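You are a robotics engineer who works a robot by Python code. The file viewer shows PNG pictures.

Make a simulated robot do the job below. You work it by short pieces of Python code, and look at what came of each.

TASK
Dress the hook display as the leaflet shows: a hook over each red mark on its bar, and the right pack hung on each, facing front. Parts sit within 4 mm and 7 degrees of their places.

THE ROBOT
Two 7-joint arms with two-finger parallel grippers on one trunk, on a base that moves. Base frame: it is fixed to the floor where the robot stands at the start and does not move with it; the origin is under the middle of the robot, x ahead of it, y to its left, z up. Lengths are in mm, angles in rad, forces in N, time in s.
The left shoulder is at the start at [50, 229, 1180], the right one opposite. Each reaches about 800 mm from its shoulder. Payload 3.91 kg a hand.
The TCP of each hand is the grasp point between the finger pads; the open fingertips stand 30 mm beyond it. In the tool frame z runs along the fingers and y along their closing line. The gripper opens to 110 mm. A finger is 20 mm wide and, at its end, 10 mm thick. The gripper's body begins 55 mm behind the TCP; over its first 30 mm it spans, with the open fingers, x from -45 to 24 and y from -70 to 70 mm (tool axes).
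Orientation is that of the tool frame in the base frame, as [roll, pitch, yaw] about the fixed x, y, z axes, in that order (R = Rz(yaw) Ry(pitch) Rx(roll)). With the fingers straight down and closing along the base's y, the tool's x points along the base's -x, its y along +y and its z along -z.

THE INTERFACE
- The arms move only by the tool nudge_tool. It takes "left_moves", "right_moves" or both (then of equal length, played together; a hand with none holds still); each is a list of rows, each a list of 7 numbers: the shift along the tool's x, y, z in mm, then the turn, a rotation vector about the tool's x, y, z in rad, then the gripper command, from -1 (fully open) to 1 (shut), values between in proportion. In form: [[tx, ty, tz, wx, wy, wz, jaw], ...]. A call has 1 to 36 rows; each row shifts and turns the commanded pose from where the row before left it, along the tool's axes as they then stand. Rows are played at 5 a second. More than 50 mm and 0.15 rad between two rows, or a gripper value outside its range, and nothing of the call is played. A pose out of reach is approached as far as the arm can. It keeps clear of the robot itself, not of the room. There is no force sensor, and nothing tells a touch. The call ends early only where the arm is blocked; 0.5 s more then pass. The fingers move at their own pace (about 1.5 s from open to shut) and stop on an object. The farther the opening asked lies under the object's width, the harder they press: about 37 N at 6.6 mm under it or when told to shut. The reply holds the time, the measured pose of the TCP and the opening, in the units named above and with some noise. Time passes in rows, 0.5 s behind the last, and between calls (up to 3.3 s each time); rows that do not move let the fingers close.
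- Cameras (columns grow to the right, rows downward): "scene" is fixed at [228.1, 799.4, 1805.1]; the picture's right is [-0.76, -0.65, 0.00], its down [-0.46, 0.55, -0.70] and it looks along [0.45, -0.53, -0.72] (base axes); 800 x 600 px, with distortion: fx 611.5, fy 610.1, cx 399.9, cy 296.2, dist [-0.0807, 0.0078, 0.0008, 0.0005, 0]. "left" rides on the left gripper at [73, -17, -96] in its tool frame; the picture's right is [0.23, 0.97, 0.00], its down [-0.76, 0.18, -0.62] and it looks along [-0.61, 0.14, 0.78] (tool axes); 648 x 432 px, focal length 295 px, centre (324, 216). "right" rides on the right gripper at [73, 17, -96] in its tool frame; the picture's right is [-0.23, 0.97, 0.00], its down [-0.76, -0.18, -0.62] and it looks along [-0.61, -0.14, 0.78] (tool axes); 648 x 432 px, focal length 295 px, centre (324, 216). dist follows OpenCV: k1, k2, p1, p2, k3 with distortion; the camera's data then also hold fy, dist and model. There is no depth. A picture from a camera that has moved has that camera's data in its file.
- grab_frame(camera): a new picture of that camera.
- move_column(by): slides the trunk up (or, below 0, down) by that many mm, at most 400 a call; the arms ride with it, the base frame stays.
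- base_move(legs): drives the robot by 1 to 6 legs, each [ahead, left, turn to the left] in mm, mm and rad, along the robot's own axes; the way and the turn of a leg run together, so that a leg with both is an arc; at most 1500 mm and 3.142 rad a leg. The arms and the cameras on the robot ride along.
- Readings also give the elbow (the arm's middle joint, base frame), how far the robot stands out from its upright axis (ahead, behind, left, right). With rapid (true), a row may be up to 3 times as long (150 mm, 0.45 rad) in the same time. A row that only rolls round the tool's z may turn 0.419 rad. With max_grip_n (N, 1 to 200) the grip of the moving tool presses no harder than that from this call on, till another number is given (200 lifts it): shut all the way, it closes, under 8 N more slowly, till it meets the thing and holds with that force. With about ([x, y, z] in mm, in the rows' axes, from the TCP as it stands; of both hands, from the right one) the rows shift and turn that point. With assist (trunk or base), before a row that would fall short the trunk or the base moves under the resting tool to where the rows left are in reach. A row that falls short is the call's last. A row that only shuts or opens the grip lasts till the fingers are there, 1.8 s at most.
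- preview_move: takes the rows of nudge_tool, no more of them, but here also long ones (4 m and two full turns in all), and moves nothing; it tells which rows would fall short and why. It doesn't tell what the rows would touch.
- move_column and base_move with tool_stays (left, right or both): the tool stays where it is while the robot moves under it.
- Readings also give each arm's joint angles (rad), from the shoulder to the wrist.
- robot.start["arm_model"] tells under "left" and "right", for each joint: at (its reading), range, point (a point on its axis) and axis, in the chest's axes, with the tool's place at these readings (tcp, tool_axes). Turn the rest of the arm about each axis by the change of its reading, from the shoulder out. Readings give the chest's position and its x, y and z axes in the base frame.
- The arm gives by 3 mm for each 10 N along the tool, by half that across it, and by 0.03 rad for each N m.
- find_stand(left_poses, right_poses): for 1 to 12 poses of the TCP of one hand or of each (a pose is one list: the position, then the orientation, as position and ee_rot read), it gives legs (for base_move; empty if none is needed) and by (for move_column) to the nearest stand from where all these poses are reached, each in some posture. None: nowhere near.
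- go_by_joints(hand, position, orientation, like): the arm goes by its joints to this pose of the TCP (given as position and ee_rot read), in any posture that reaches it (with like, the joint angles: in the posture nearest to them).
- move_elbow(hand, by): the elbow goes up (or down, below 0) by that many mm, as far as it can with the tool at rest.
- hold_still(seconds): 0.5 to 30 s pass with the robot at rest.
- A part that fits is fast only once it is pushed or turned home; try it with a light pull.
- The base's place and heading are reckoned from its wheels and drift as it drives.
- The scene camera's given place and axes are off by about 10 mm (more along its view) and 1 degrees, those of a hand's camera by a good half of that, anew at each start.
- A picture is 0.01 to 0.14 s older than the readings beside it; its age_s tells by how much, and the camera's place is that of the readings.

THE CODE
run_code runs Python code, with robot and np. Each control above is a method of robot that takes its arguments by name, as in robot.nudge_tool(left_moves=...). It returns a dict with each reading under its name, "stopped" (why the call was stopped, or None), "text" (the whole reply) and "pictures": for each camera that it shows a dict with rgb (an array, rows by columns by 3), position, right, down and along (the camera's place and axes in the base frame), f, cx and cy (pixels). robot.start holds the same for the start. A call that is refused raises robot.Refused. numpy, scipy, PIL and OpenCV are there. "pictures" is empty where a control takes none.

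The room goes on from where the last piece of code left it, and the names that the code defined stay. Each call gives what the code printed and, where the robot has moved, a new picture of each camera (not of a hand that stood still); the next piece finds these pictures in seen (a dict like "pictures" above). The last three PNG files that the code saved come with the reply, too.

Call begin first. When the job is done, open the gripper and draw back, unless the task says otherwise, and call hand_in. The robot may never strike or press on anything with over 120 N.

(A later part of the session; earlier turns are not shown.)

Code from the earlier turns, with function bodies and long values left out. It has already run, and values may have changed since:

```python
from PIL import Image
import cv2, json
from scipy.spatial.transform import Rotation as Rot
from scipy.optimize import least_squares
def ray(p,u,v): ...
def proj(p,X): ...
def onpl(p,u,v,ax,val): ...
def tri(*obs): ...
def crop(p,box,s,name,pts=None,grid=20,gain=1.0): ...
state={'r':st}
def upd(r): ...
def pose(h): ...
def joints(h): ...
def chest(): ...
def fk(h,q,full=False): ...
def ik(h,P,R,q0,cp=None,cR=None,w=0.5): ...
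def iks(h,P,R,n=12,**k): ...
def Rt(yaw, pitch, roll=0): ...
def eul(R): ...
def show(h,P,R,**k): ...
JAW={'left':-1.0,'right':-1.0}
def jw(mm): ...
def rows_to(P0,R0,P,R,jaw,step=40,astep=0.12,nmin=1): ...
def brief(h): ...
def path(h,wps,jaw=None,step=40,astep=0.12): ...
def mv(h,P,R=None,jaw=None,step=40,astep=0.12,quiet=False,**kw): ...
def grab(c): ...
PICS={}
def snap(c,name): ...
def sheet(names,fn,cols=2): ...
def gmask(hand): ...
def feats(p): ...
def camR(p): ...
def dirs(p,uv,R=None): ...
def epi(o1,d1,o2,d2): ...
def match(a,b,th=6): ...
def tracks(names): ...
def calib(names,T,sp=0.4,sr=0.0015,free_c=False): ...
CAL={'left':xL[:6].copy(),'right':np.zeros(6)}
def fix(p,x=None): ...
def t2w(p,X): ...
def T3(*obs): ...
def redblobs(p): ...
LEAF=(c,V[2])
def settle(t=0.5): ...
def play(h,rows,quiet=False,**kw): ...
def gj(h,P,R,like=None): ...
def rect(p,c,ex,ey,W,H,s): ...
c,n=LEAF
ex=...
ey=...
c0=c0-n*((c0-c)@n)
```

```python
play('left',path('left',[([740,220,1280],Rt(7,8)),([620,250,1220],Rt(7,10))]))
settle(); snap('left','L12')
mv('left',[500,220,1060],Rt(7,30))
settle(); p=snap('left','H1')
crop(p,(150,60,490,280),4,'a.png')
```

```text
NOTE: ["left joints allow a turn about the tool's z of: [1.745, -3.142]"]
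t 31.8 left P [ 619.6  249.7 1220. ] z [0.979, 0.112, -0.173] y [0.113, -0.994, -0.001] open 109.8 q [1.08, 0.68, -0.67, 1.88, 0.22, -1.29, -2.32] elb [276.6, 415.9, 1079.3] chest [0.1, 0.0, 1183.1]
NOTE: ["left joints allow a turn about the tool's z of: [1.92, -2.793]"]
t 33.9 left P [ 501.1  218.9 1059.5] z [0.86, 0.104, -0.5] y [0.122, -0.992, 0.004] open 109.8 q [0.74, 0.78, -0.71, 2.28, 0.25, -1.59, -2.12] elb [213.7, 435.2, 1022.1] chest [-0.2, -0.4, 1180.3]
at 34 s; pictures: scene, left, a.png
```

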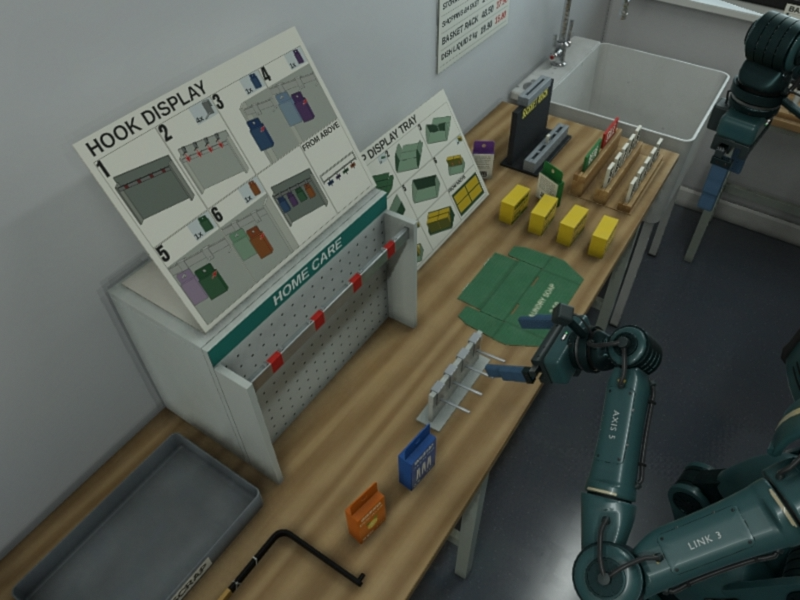

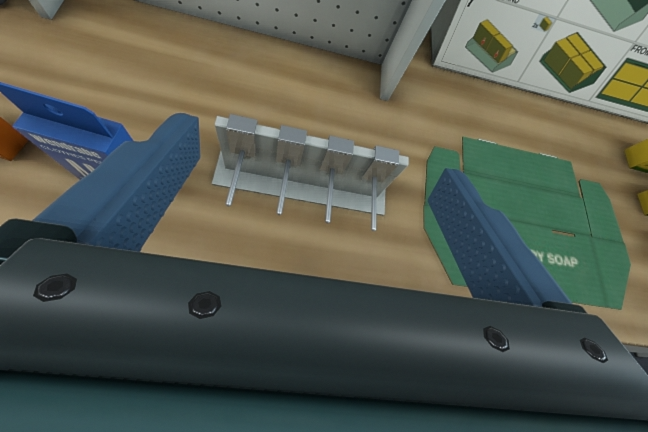

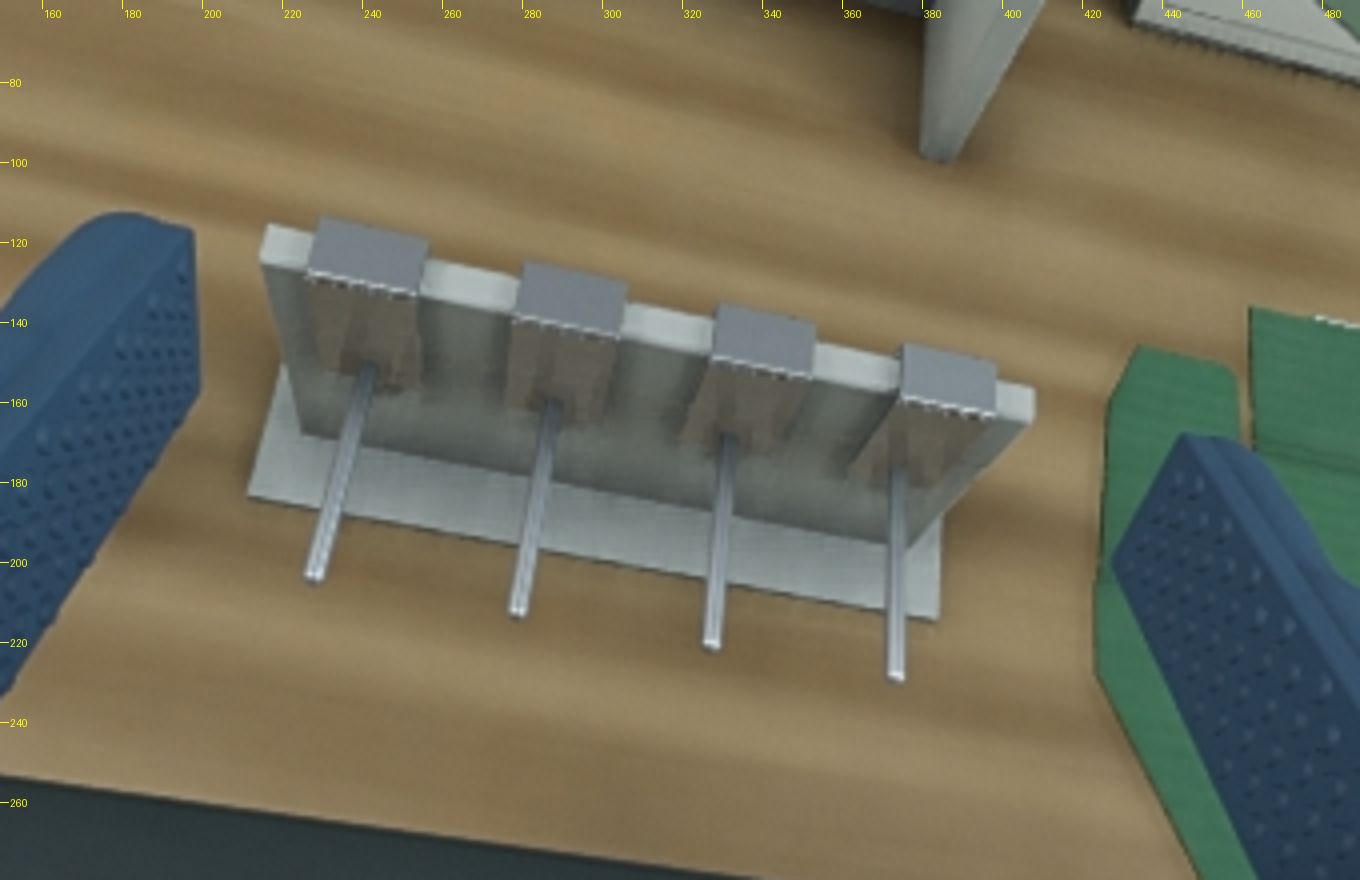

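```python
mv('left',[540,320,1040],Rt(-45,25))
settle(); p=snap('left','H2')
crop(p,(150,20,490,280),4,'a.png')
mv('left',[500,215,1000],Rt(-5,12))
settle(); p=snap('left','H3')
crop(p,(150,40,490,280),4,'b.png')
```

```text
NOTE: ['left hand out of reach, approached as far as the arm can: row 6 (row 6: joint 7 at its end (1 is at the shoulder); short by 3.0 mm and 0.035 rad)', "left joints allow a turn about the tool's z of: [0.0, -6.283]"]
t 36.0 left P [ 527.9  291.8 1045. ] z [0.774, -0.454, -0.442] y [-0.503, -0.864, 0.006] open 109.8 q [0.78, 1.34, -0.85, 1.98, 1.3, -0.48, -3.02] elb [119.7, 526.9, 1132.7] chest [-0.2, -0.4, 1180.8]
NOTE: ["left joints allow a turn about the tool's z of: [2.094, -2.618]"]
t 37.9 left P [ 499.2  215.8 1002.8] z [0.975, -0.081, -0.207] y [-0.082, -0.997, 0.001] open 109.8 q [0.31, 0.88, -0.66, 2.25, -0.23, -0.95, -2.01] elb [128.0, 459.0, 987.9] chest [-0.2, -0.4, 1180.8]
at 38 s; pictures: scene, left, a.png, b.png
```

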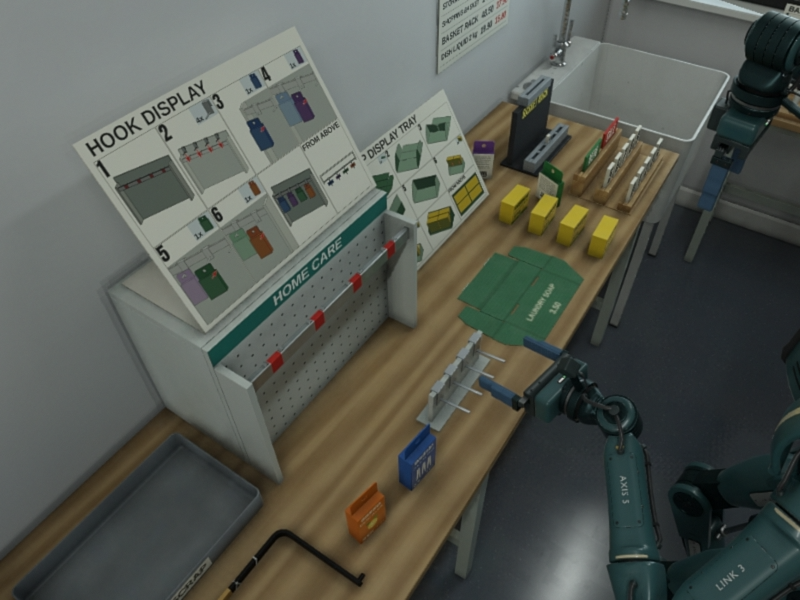

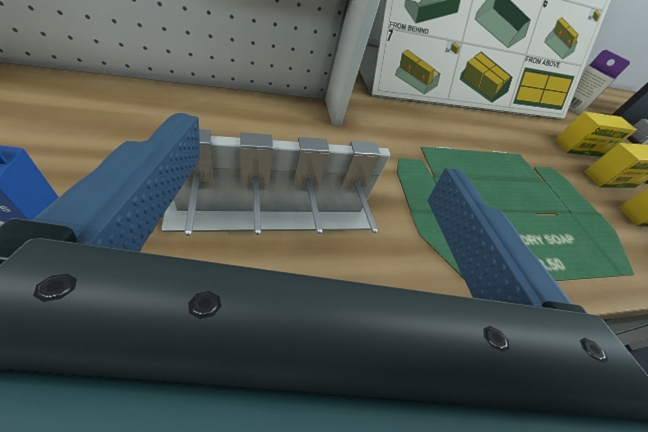

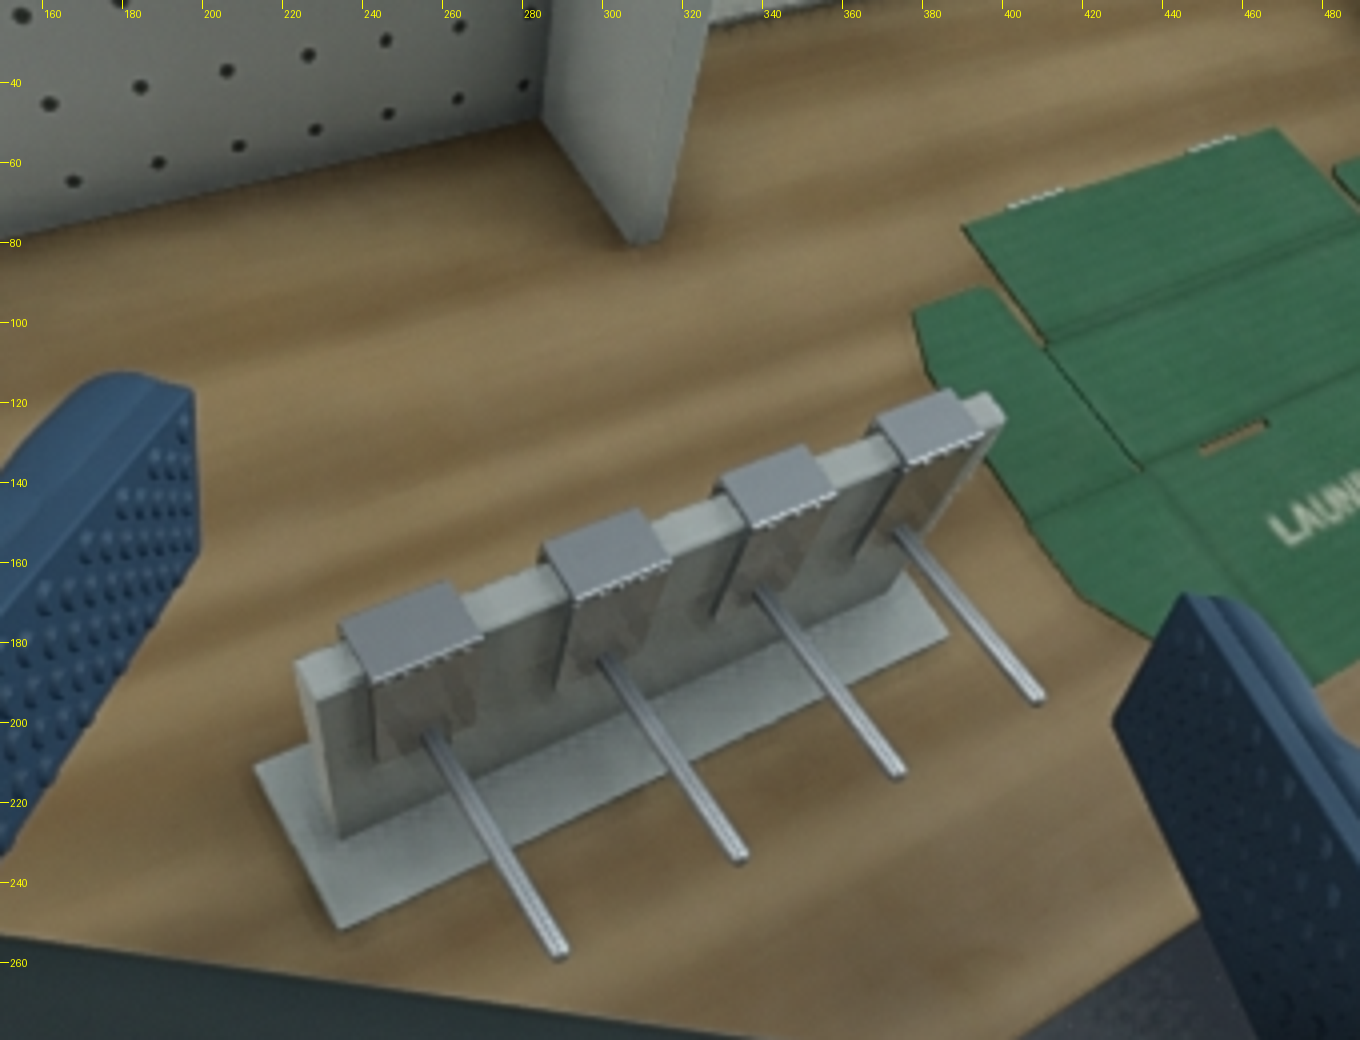

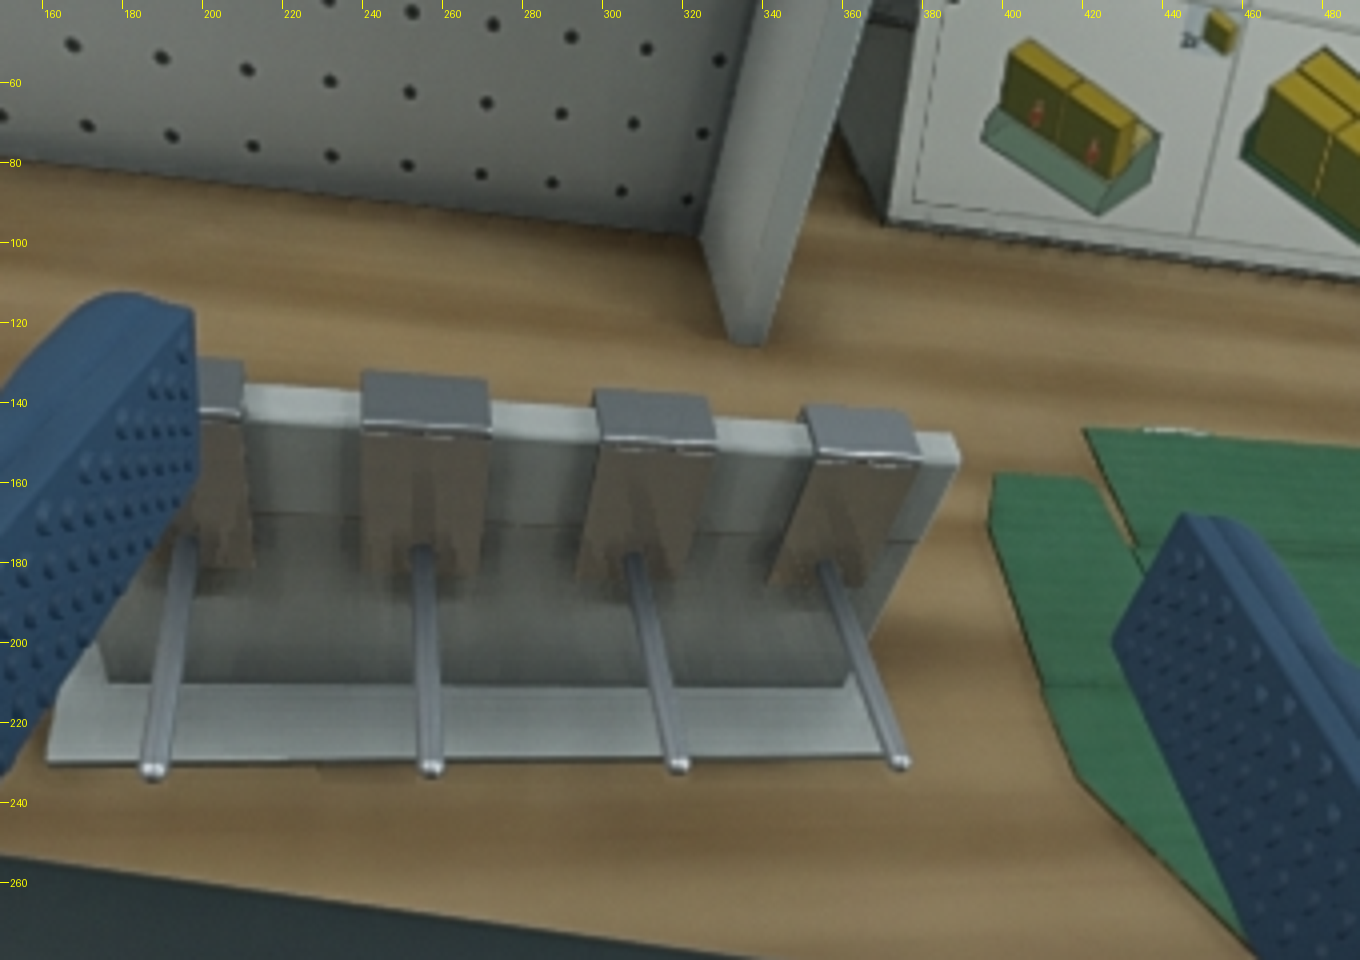

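```python
names=['L1','L2','L3','L4','L5','L6','L7','L8','L9','L10','L11','L12','H1','H2','H3']
T=tracks(names);print(len(T))
xL,XL=calib(names,T); CAL['left']=xL[:6].copy()
def cc(n,box,s): return lambda X,Y:(n,box[0]+X/s-.5,box[1]+Y/s-.5)
a=cc('H1',(150,60),4);b=cc('H2',(150,20),4);c_=cc('H3',(150,40),4)
A1=[[(320,215),(430,240),(418,295),(307,274),(314,577),(368,366)],[(525,260),(628,284),(617,336),(513,316),(518,611),(551,402)],[(720,303),(816,324),(811,377),(711,357),(711,645),(728,437)],[(903,343),(995,363),(995,417),(901,397),(896,677),(897,470)]]
A2=[[(339,624),(446,581),(484,636),(373,682),(560,953),(430,735)],[(541,545),(638,508),(671,560),(574,601),(739,856),(603,660)],[(716,479),(805,444),(836,492),(750,529),(897,771),(760,593)],[(873,418),(950,387),(985,432),(905,466),(1037,697),(900,533)]]
A3=[[None,None,None,None,(153,771),(186,542)],[(362,369),(487,379),(491,436),(361,429),(431,768),(422,550)],[(594,388),(707,396),(717,449),(598,442),(679,766),(633,558)],[(802,405),(905,412),(921,463),(815,457),(900,763),(826,566)]]
HK=np.zeros((4,6,3))
for i in range(4):
    for j in range(6):
        obs=[a(*A1[i][j]),b(*A2[i][j])]+([c_(*A3[i][j])] if A3[i][j] else [])
        HK[i,j],e=T3(*obs);print(i,j,HK[i,j],e)
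```

```text
1126
tracks 982 rms 0.5567580015972062
tracks 956 rms 0.29435333814626546
tracks 902 rms 0.21336805645214518
dt [-0.71, 2.18, 8.33] dr [-0.0163, -0.0015, 0.0093] sd [0.617, 0.5661, 0.7159, 0.0012, 0.0011, 0.001]
[[ 0.2  0.2 -0.2 -0.3 -0.1 -0.2]
 [-0.7 -0.4 -0.8  2.8 -1.   0.8]
 [ 0.2 -0.4  0.7 -0.5  0.   0.6]
 [-0.   0.   0.  -0.3  0.4 -1.3]
 [-0.  -0.3 -0.2  0.8  0.4 -0.7]
 [-0.9 -0.   0.7 -0.1 -2.1  0.1]
 [-0.1 -0.  -0.2 -0.1  0.5 -0.4]
 [ 0.2 -0.5  0.  -0.1  1.   0. ]
 [ 0.9  0.1 -0.6 -0.1 -0.  -0.1]
 [ 0.7  0.6  0.9 -0.6  1.  -0.1]
 [-0.   0.8 -0.1  0.7  1.1  0.9]
 [-0.2  0.  -0.2 -0.8  0.5  0.1]
 [-0.2  0.2  0.1 -1.2 -0.7 -0.6]
 [-0.  -0.1 -0.   0.  -1.  -0.3]
 [ 0.   0.1  0.1  0.2 -0.4  1.6]]
0 0 [611.8 307.4 937.1] [0.8 0.8]
0 1 [616.2 284.2 934.7] [0.7 0.7]
0 2 [600.9 281.9 936. ] [0.4 0.4]
0 3 [598.  305.4 935.5] [0.3 0.3]
0 4 [541.  287.2 908.7] [0.7 0.2 0.7]
0 5 [597.7 294.3 904.6] [0.8 0.3 0.7]
1 0 [617.6 263.2 936.6] [0.9 0.6 0.5]
1 1 [620.2 239.6 936.5] [0.7 0.4 0.6]
1 2 [606.7 237.9 934.7] [0.8 0.5 0.8]
1 3 [603.8 261.5 934.3] [0.8 0.4 0.8]
1 4 [547.  242.4 907.8] [0.6 0.3 0.7]
1 5 [603.8 249.9 903.6] [0.6 0.6 0. ]
2 0 [623.8 218.3 935.2] [1.  0.9 0.5]
2 1 [625.5 195.  936.7] [0.6 0.4 0.4]
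2 2 [612.6 192.9 934.4] [0.6 0.4 0.7]
2 3 [609.5 216.8 934.2] [0.9 0.5 0.9]
2 4 [552.6 197.3 907.2] [0.4 0.3 0.5]
2 5 [609.1 205.2 903.7] [0.8 0.8 0.1]
3 0 [629.2 173.6 935.2] [0.7 0.6 0.4]
3 1 [631.6 150.3 936. ] [0.3 0.2 0.3]
3 2 [617.6 147.9 934.6] [0.5 0.6 0.9]
3 3 [615.8 171.2 933. ] [0.9 0.6 0.7]
3 4 [558.2 152.2 907. ] [0.4 0.2 0.4]
3 5 [614.5 160.5 903.7] [1.  0.8 0.2]
at 38 s; pictures: none, as the robot has not moved
```

```python
play('left',path('left',[([520,230,1100],Rt(5,12)),([660,270,1150],Rt(7,12))]))
settle(); p=snap('left','B1')
mv('left',[645,460,1150],Rt(7,12))
settle(); p=snap('left','B2')
mv('left',[640,370,1110],Rt(7,-5))
settle(); p=snap('left','B3')
sheet(['B1','B2','B3','L12'],'a.png')
for n in ['B1','B2','B3','L12','L10','L9','L8']: print(n,redblobs(PICS[n]))
```

```text
NOTE: ["left joints allow a turn about the tool's z of: [1.92, -2.967]"]
t 40.3 left P [ 661.5  269.9 1150.2] z [0.971, 0.12, -0.208] y [0.122, -0.993, -0.004] open 109.8 q [0.95, 0.64, -0.64, 1.72, 0.14, -1.1, -2.35] elb [267.2, 402.2, 1042.5] chest [-0.4, -0.3, 1180.4]
NOTE: ["left joints allow a turn about the tool's z of: [1.745, -6.283]"]
t 42.3 left P [ 646.3  460.7 1149.8] z [0.971, 0.116, -0.21] y [0.12, -0.993, 0.007] open 109.8 q [0.85, 1.05, -0.52, 1.56, 0.6, -0.7, -2.57] elb [184.5, 491.4, 1084.0] chest [-0.4, -0.3, 1179.3]
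NOTE: ["left joints allow a turn about the tool's z of: [2.269, -3.491]"]
t 43.8 left P [ 637.9  369.1 1107.8] z [0.989, 0.121, 0.084] y [0.121, -0.993, 0.003] open 109.8 q [0.52, 0.74, -0.31, 1.73, -0.17, -0.57, -2.21] elb [180.5, 432.9, 986.9] chest [0.2, 0.9, 1179.5]
B1 [([119.8, 80.1], 1470), ([272.5, 112.8], 1186), ([406.0, 141.2], 962)]
B2 [([256.6, 113.1], 1272), ([394.5, 143.7], 1012), ([514.6, 170.4], 810), ([620.2, 193.9], 650)]
B3 [([124.5, 68.0], 1500), ([276.9, 102.2], 1203), ([409.4, 131.8], 972), ([525.6, 158.0], 782)]
L12 [([24.4, 108.7], 804), ([143.1, 127.8], 437), ([255.6, 153.1], 576), ([354.3, 172.0], 495)]
L10 [([253.6, 51.5], 635), ([350.2, 75.6], 540), ([438.0, 97.4], 466), ([518.1, 117.3], 410)]
L9 [([254.5, 78.5], 511), ([343.6, 99.2], 436), ([425.3, 118.0], 380), ([500.5, 135.5], 339)]
L8 [([250.0, 191.6], 266), ([321.8, 204.2], 237), ([388.7, 216.0], 212)]
at 44 s; pictures: scene, left, a.png
```

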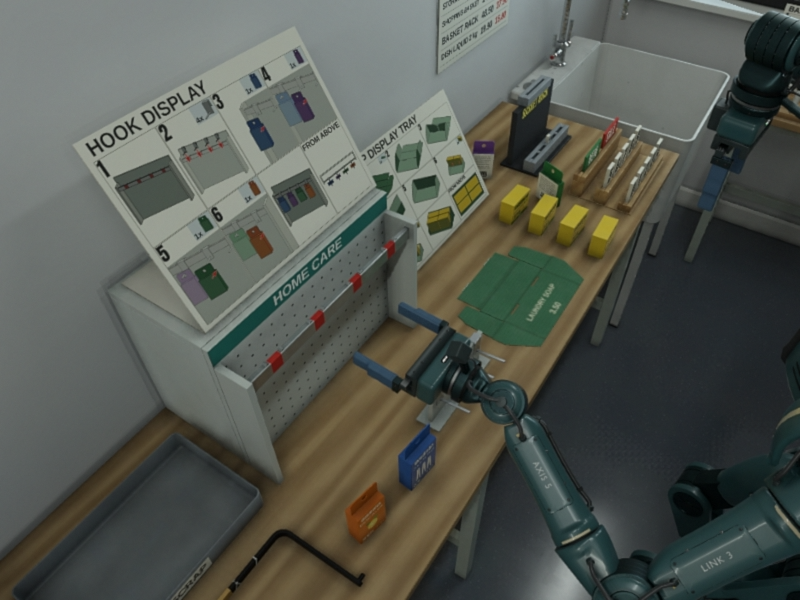

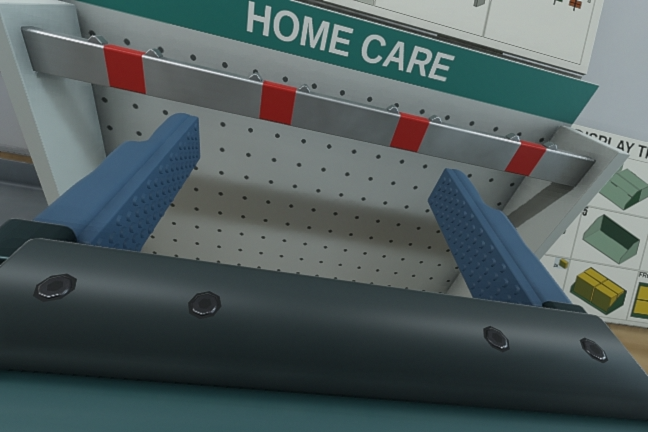

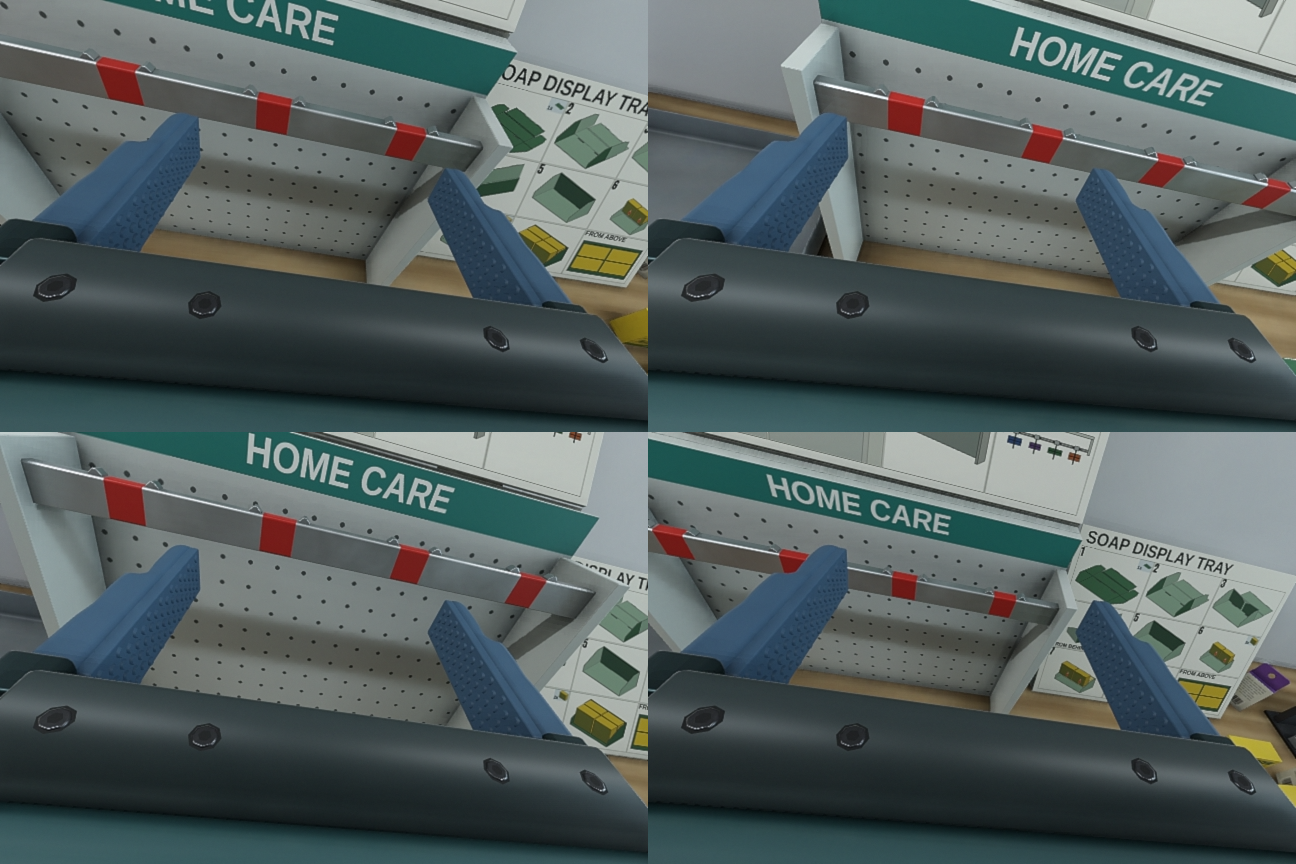

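```python
def red_contours(p):
    rgb=cv2.resize(p['rgb'].astype(np.float32),None,fx=4,fy=4,interpolation=cv2.INTER_CUBIC)
    s=rgb[...,0]-(rgb[...,1]+rgb[...,2])/2
    out=[]
    for c,a in redblobs(p):
        u,v=int(c[0]*4+1.5),int(c[1]*4+1.5);th=np.median(s[v-6:v+7,u-6:u+7])/2
        n,l=cv2.connectedComponents((s>th).astype(np.uint8));m=(l==l[v,u]).astype(np.uint8)
        ct=max(cv2.findContours(m,cv2.RETR_EXTERNAL,cv2.CHAIN_APPROX_NONE)[0],key=len)[:,0,:]
        out.append((np.array(c),(ct[::4]+.5)/4-.5))
    return out
def sdist(poly,pts):
    a=poly;b=np.roll(poly,-1,0);d=b-a
    t=np.clip(((pts[:,None]-a)*d).sum(2)/(d*d).sum(1),0,1)
    D=np.linalg.norm(pts[:,None]-(a+t[...,None]*d),axis=2).min(1)
    ins=np.array([cv2.pointPolygonTest(poly.astype(np.float32),(float(x),float(y)),False) for x,y in pts])
    return D*np.where(ins>0,-1,1)
def uv_axes(yaw): 
    y=np.radians(yaw);return np.array([np.cos(y),np.sin(y),0]),np.array([-np.sin(y),np.cos(y),0]),np.array([0,0,1.])
def markpoly(x,i):
    U,V,Z=uv_axes(x[3]);o=x[:3]-V*x[4]*i;w,h,d=x[5:8]
    return np.array([o+V*w/2+U*d,o-V*w/2+U*d,o-V*w/2,o-V*w/2-Z*h,o+V*w/2-Z*h,o+V*w/2])
x0=np.array([745,517,1115,7,100,24,25,10.])
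data=[]
for n in ['B1','B2','B3','L9','L10','L6','L5']:
    q=fix(n)
    for c,ct in red_contours(PICS[n]):
        pr=np.array([proj(q,markpoly(x0,i)).mean(0) for i in range(4)]);i=np.argmin(np.linalg.norm(pr-c,axis=1))
        if np.linalg.norm(pr[i]-c)<30 and len(ct)>45 and c[0]>30: data.append((n,q,i,ct))
def f(x): return np.concatenate([sdist(proj(q,markpoly(x,i)),ct) for n,q,i,ct in data])
s=least_squares(f,x0,loss='soft_l1',diff_step=1e-5);BAR=s.x;print(np.round(BAR,2).tolist(),np.sqrt((s.fun**2).mean()))
for n in ['B1','B2','B3','L9','L10']:
    dd=[d for d in data if d[0]==n]
    g=lambda y:np.concatenate([sdist(proj(q,markpoly(np.r_[BAR[:3]+y,BAR[3:]],i)),ct) for n,q,i,ct in dd])
    s=least_squares(g,np.zeros(3)+.01,loss='soft_l1');print(n,len(dd),s.x,np.sqrt((s.fun**2).mean()))
q=fix('B1');crop(PICS['B1'],(220,70,340,150),10,'a.png',pts=proj(q,markpoly(BAR,2)))
```

```text
[741.53, 514.93, 1118.88, 6.88, 100.02, 22.69, 23.79, 9.44] 0.7344913393818047
B1 3 [ 0.4  0.1 -0.3] 0.23567365283893
B2 4 [ 0.2 -0.8  0.3] 0.24824901632654567
B3 4 [-0.4  0.  -0.2] 0.20780231318850462
L9 4 [ 0.4  1.1 -1. ] 0.19296448895215074
L10 4 [0.1 1.7 0.6] 0.1926953075407588
at 44 s; pictures: a.png
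```

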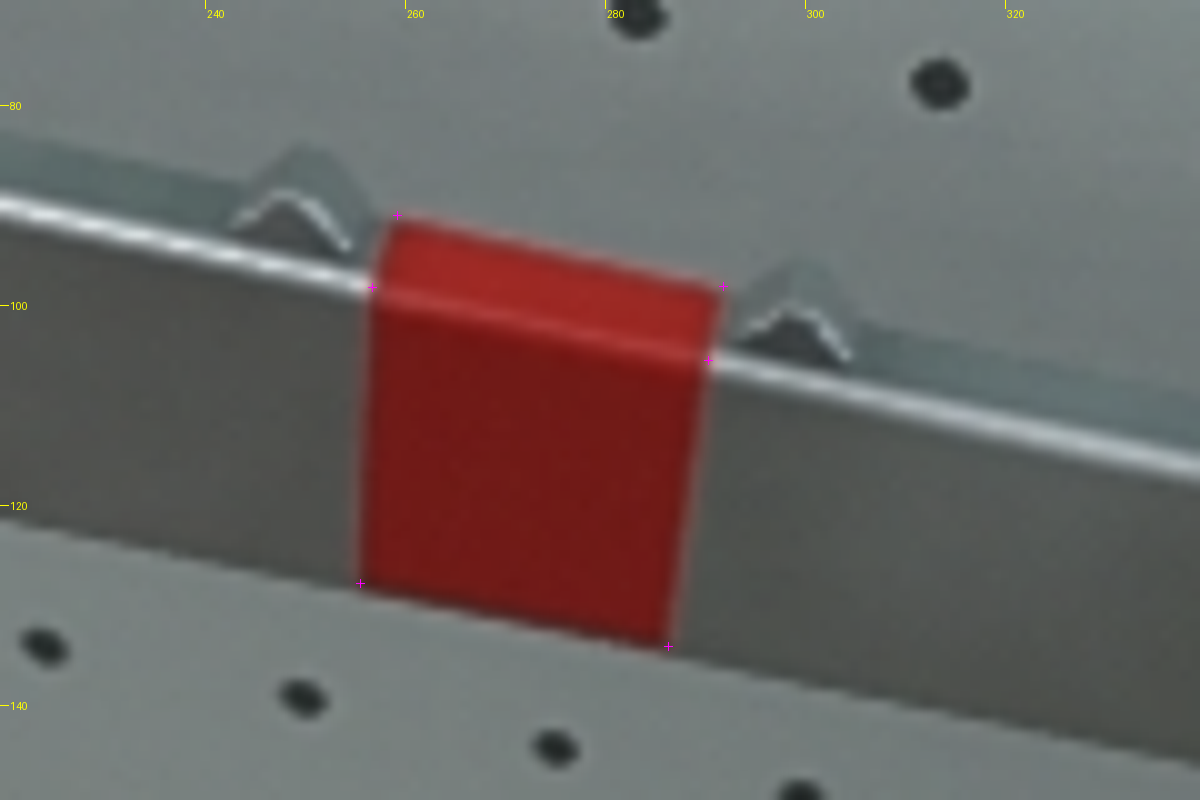

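```python
YAW=6.88
U,V,Z=uv_axes(YAW); O=BAR[:3].copy()
def D(u,v,z): return O+U*u+V*v+Z*z
def toD(P): P=np.array(P)-O; return np.stack([P@U,P@V,P@Z],-1)
_play=play
def play(h,rows,quiet=False,**kw):
    r=None
    for i in range(0,len(rows),36):
        r=upd(robot.nudge_tool(**{h+'_moves':rows[i:i+36]},**kw))
        extra=[l for l in r['text'].split('\n') if not l.startswith(('time_s','left_','right_','trunk travel','robot x','stands out','chest ')) and 'joints allow a turn' not in l]
        if extra: print('NOTE:',extra)
        if r['stopped']: break
    JAW[h]=rows[-1][6]
    if not quiet: brief(h)
    return r
mv('left',[500,470,1090],Rt(7,20))
mv('left',[460,450,1050],Rt(7,20))
settle(); p=snap('left','P1')
mv('left',[470,380,1050],Rt(15,20))
settle(); p=snap('left','P2')
crop(PICS['P1'],(130,40,470,280),4,'a.png');crop(PICS['P2'],(130,40,470,280),4,'b.png')
```

```text
t 45.8 left P [ 500.2  470.5 1091.1] z [0.935, 0.109, -0.336] y [0.115, -0.993, -0.003] open 109.8 q [-0.4, 1.3, 0.5, 2.05, 0.67, -0.69, -2.4] elb [36.3, 532.9, 1105.8] chest [0.0, 1.0, 1179.9]
t 46.8 left P [ 459.9  449.4 1049.6] z [0.932, 0.119, -0.342] y [0.126, -0.992, -0.002] open 109.8 q [-0.51, 1.1, 0.55, 2.2, 0.54, -0.74, -2.42] elb [-1.4, 510.3, 1055.0] chest [0.4, 0.9, 1179.9]
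t 48.1 left P [ 471.1  380.1 1051.6] z [0.905, 0.25, -0.343] y [0.266, -0.964, -0.0] open 109.8 q [-0.03, 1.09, 0.0, 2.33, 0.18, -1.15, -2.11] elb [66.7, 502.4, 1030.7] chest [0.1, 0.5, 1177.8]
at 49 s; pictures: scene, left, a.png, b.png
```

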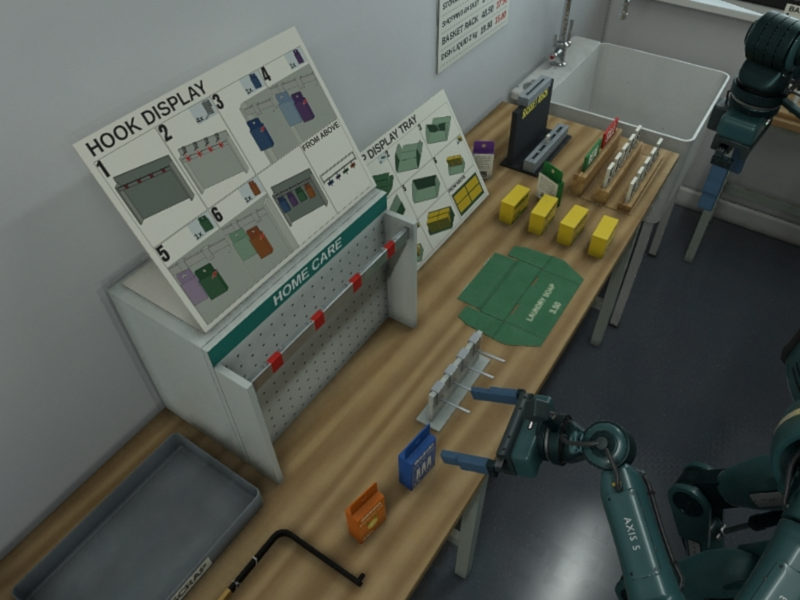

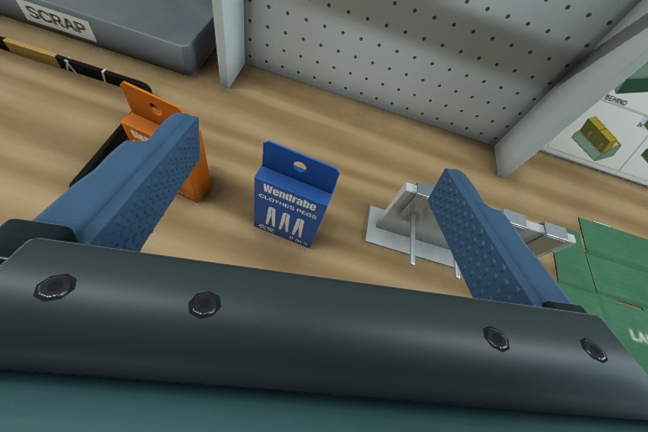

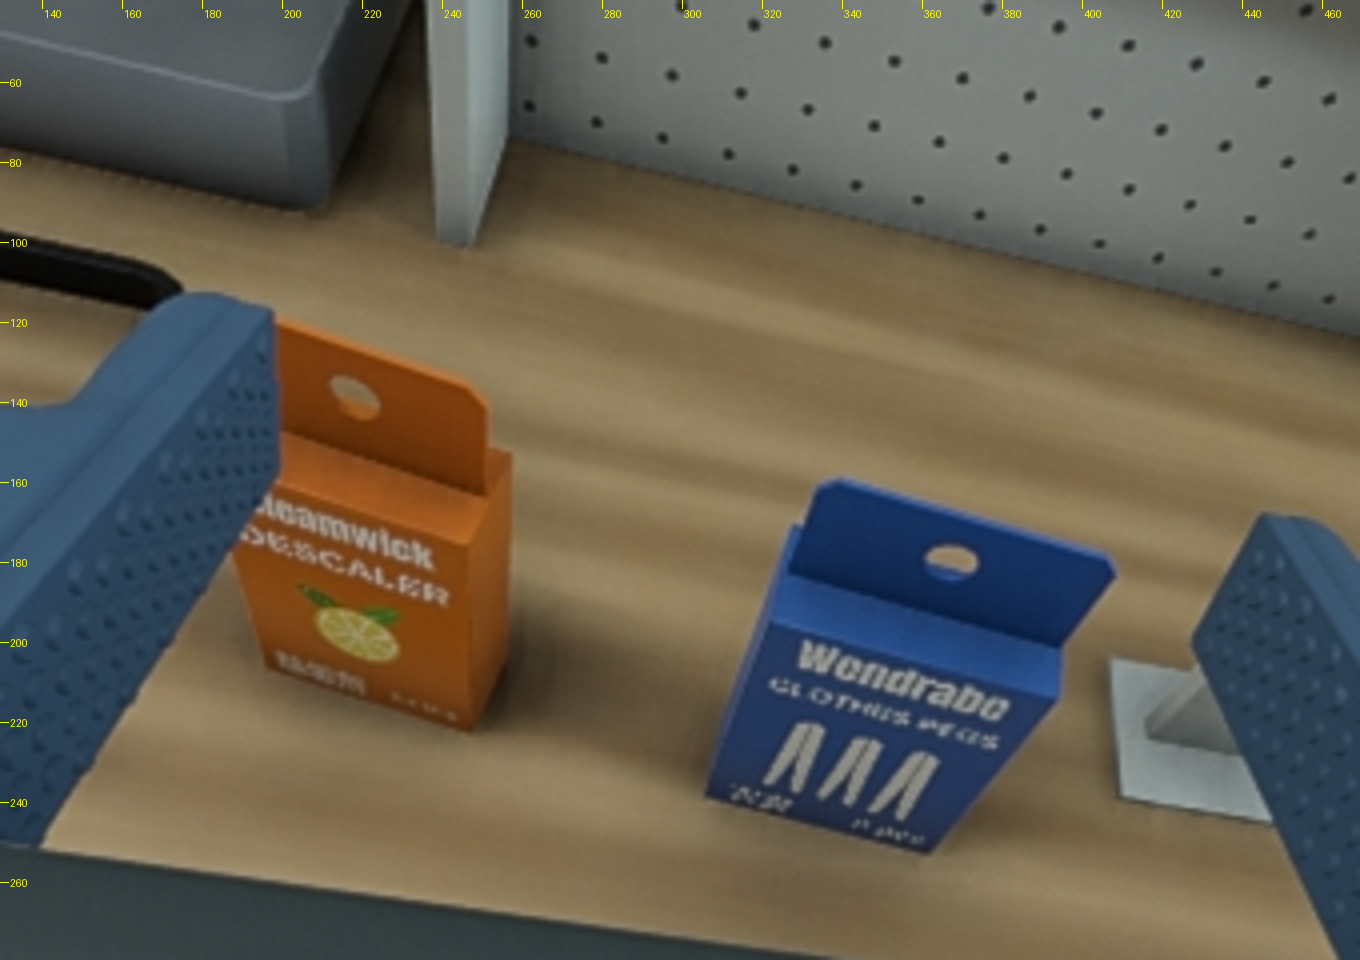

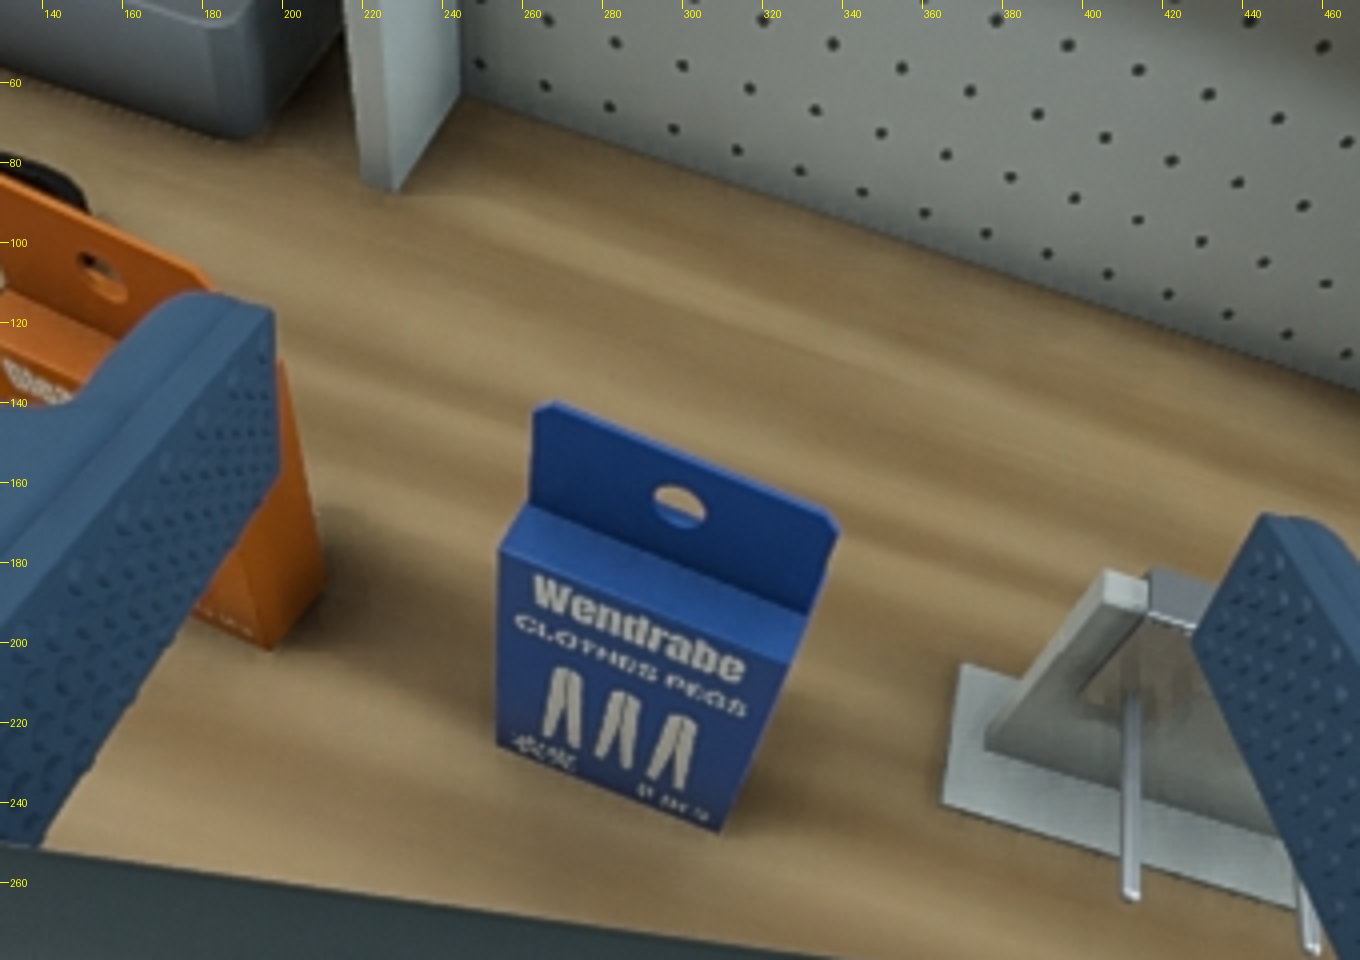

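```python
a=cc('P1',(130,40),4);b=cc('P2',(130,40),4)
for nm,p1,p2 in (('blue BL',(705,797),(497,744)),('blue BR',(931,855),(722,834)),('blue TL',(768,622),(498,549)),('blue TR',(1057,700),(789,665)),('blue hole',(951,562),(680,507)),('tab L',(836,479),(553,402)),('tab R',(1106,553),(827,513)),('or BR',(472,733),(271,652)),('or hole',(355,398),(102,278)),('stand base',(1119,797),(941,804)),('cheek',(472,248),(397,192))):
    X,e=T3(a(*p1),b(*p2));print(nm,X,toD(X),e)
print(toD(HK[:,5]),toD(HK[:,4]))
```

```text
blue BL [541.4 444.3 850.2] [-207.2  -46.1 -268.7] [0.3 0.3]
blue BR [541.9 378.9 851.2] [-214.5 -111.1 -267.7] [0.4 0.4]
blue TL [541.5 444.6 937.7] [-207.   -45.8 -181.2] [0.4 0.4]
blue TR [541.5 379.7 939.5] [-214.8 -110.3 -179.4] [0.4 0.4]
blue hole [554.8 411.9 957.3] [-197.8  -80.  -161.6] [0.7 0.7]
tab L [555.9 440.4 970.2] [-193.3  -51.7 -148.7] [0.5 0.5]
tab R [556.3 384.2 971.1] [-199.6 -107.6 -147.8] [0.9 0.9]
or BR [541.  510.1 850.3] [-199.6   19.2 -268.6] [0.5 0.5]
or hole [555.1 537.9 953.4] [-182.4   45.1 -165.4] [0.6 0.6]
stand base [576.5 324.6 852.4] [-186.7 -169.2 -266.5] [0.6 0.6]
cheek [723.5 571.1 850. ] [ -11.1   57.9 -268.9] [0.5 0.5]
[[-169.2 -201.8 -214.3]
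 [-168.5 -246.6 -215.3]
 [-168.6 -291.6 -215.1]
 [-168.6 -336.7 -215.2]] [[-226.4 -202.1 -210.1]
 [-225.8 -247.3 -211. ]
 [-225.6 -292.7 -211.7]
 [-225.5 -338.1 -211.9]]
at 49 s; pictures: none, as the robot has not moved
```

```python
a=cc('H1',(150,60),4);b=cc('H2',(150,20),4);c_=cc('H3',(150,40),4)
for nm,ob in (('LB',[a(269,224),b(295,661)]),('LF',[a(261,262),b(317,699)]),('RB',[a(1033,389),b(989,392),c_(951,432)]),('RF',[a(1034,421),b(1004,417),c_(960,464)])):
    X,e=T3(*ob);print(nm,toD(X),e)
print(toD(HK[:,:4]).mean(0))
def Dp(h): return toD(pose(h)[0])
PH=22
RH=Rt(YAW,PH)
play('left',path('left',[(D(-250,-300,-90),RH)],jaw=jw(30)))
mv('left',D(-250,-337,-175),RH,step=25)
settle(); p=snap('left','G1'); print(Dp('left'))
crop(p,(200,60,460,290),5,'a.png',pts=proj(fix(p),HK[3]))
```

```text
LB [-156.6 -180.  -184.3] [0.5 0.5]
LF [-165.4 -180.3 -185.7] [0.2 0.2]
RB [-157.2 -359.  -184. ] [0.5 0.4 0.3]
RF [-163.5 -360.9 -187.3] [0.4 0.3 0.5]
[[-152.9 -257.8 -182.8]
 [-152.9 -281.3 -182.9]
 [-167.1 -281.8 -183.9]
 [-166.9 -258.1 -184.6]]
t 50.2 left P [ 528.3  186.5 1026.1] z [0.922, 0.109, -0.373] y [0.117, -0.993, -0.0] open 30.3 q [0.52, 0.54, -0.65, 2.17, -0.12, -1.42, -2.26] elb [202.7, 378.8, 952.2] chest [0.1, 0.5, 1178.3]
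t 51.5 left P [534.1 151.2 945.6] z [0.921, 0.11, -0.373] y [0.119, -0.993, 0.001] open 30.3 q [0.41, 0.45, -0.76, 2.0, -0.35, -1.26, -2.13] elb [177.5, 353.5, 924.6] chest [0.4, -0.1, 1180.8]
[-251.7 -336.  -173.8]
at 52 s; pictures: scene, left, a.png
```

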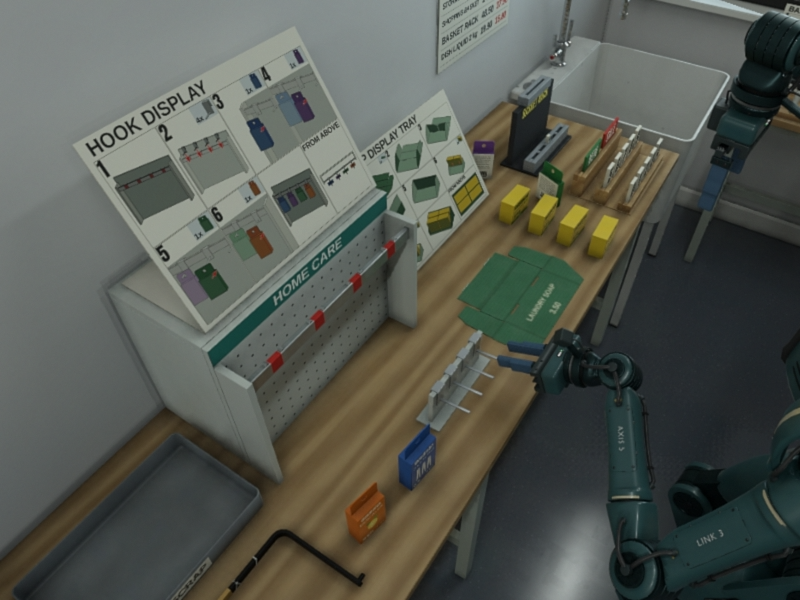

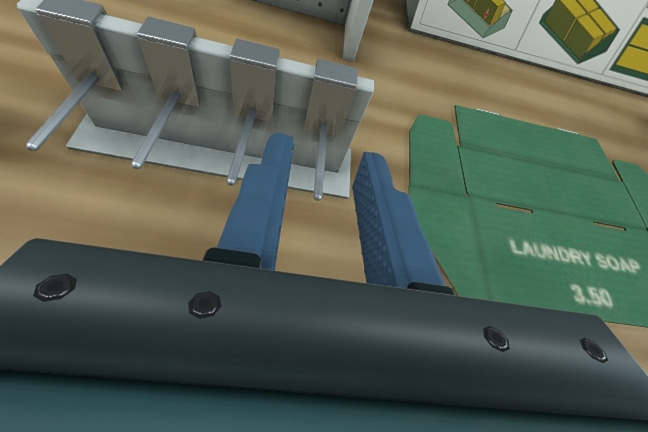

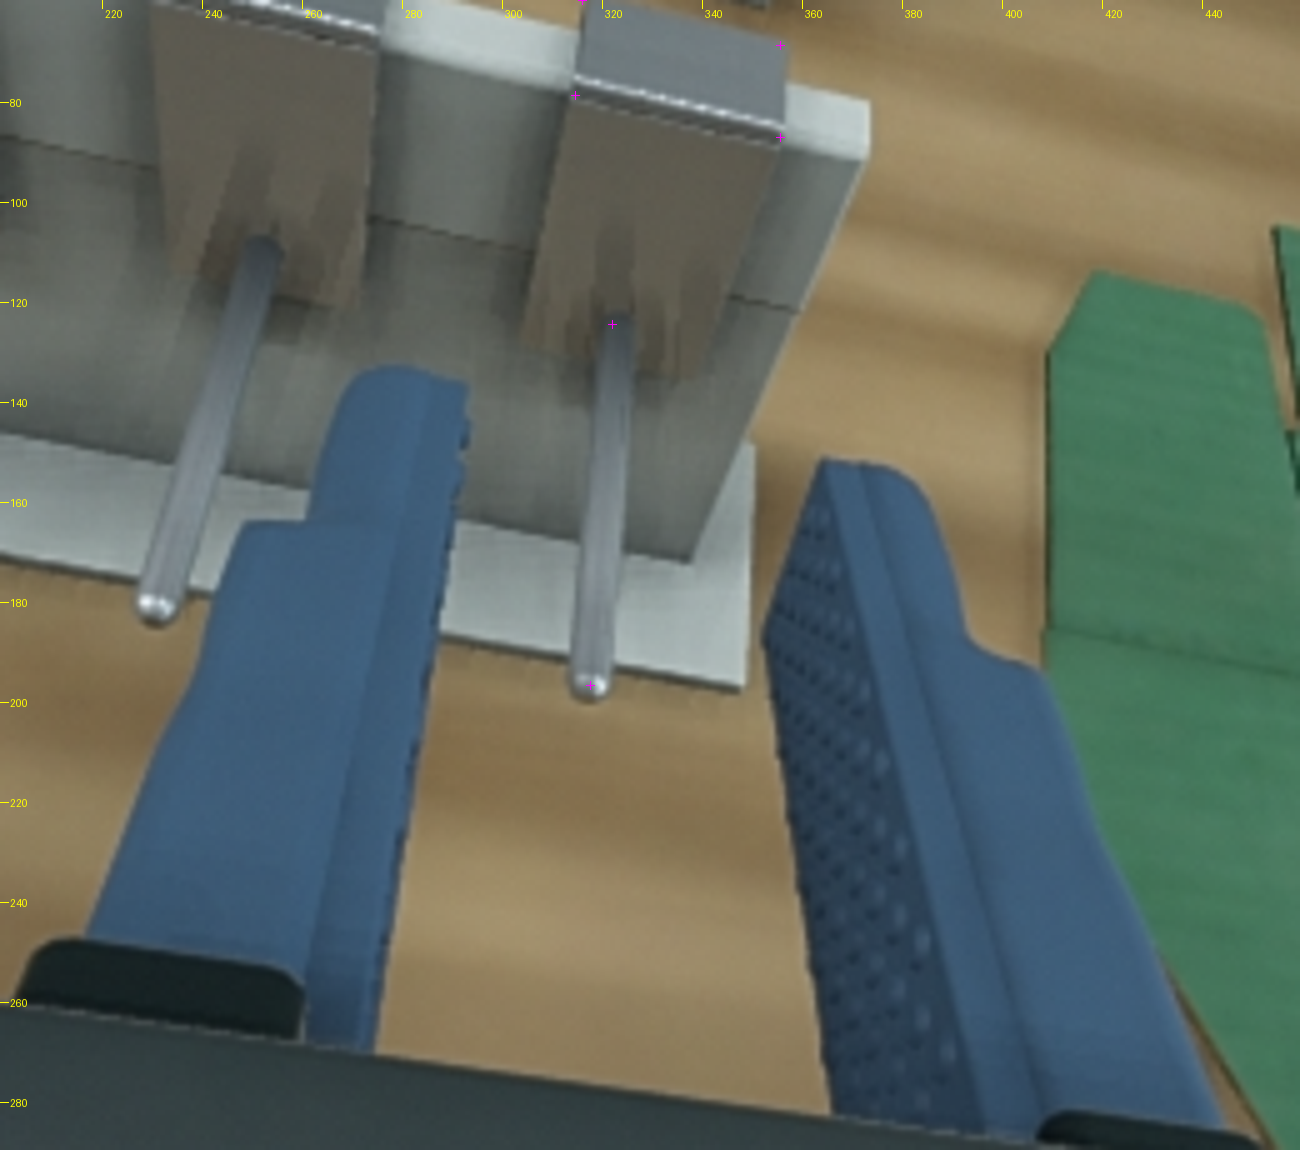

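```python
A=[];B=[];C=[]
for i in range(6):
    settle(); P,R=pose('left'); A.append(np.r_[toD(P),1000*Rot.from_matrix(RH.T@R).as_rotvec()])
    g=grab('left'); B.append(toD(g['position'])); C.append(state['r']['chest position'])
print(np.array(A));print(np.array(B));print(np.array(C))
```

```text
[[-251.6 -335.9 -173.6   -2.7    2.2   -0.3]
 [-251.6 -335.8 -173.6   -2.7    2.2   -0.3]
 [-251.6 -335.8 -173.6   -2.7    2.2   -0.3]
 [-251.6 -335.9 -173.6   -2.7    2.2   -0.3]
 [-251.6 -335.9 -173.6   -2.7    2.2   -0.3]
 [-251.6 -335.9 -173.6   -2.7    2.2   -0.3]]
[[-313.6 -318.7  -70.4]
 [-313.5 -318.7  -70.4]
 [-313.5 -318.7  -70.4]
 [-313.6 -318.7  -70.4]
 [-313.6 -318.7  -70.4]
 [-313.5 -318.7  -70.4]]
[[   0.4   -0.1 1180.8]
 [   0.4   -0.1 1180.8]
 [   0.4   -0.1 1180.8]
 [   0.4   -0.1 1180.8]
 [   0.4   -0.1 1180.8]
 [   0.4   -0.1 1180.8]]
at 55 s; pictures: scene
```

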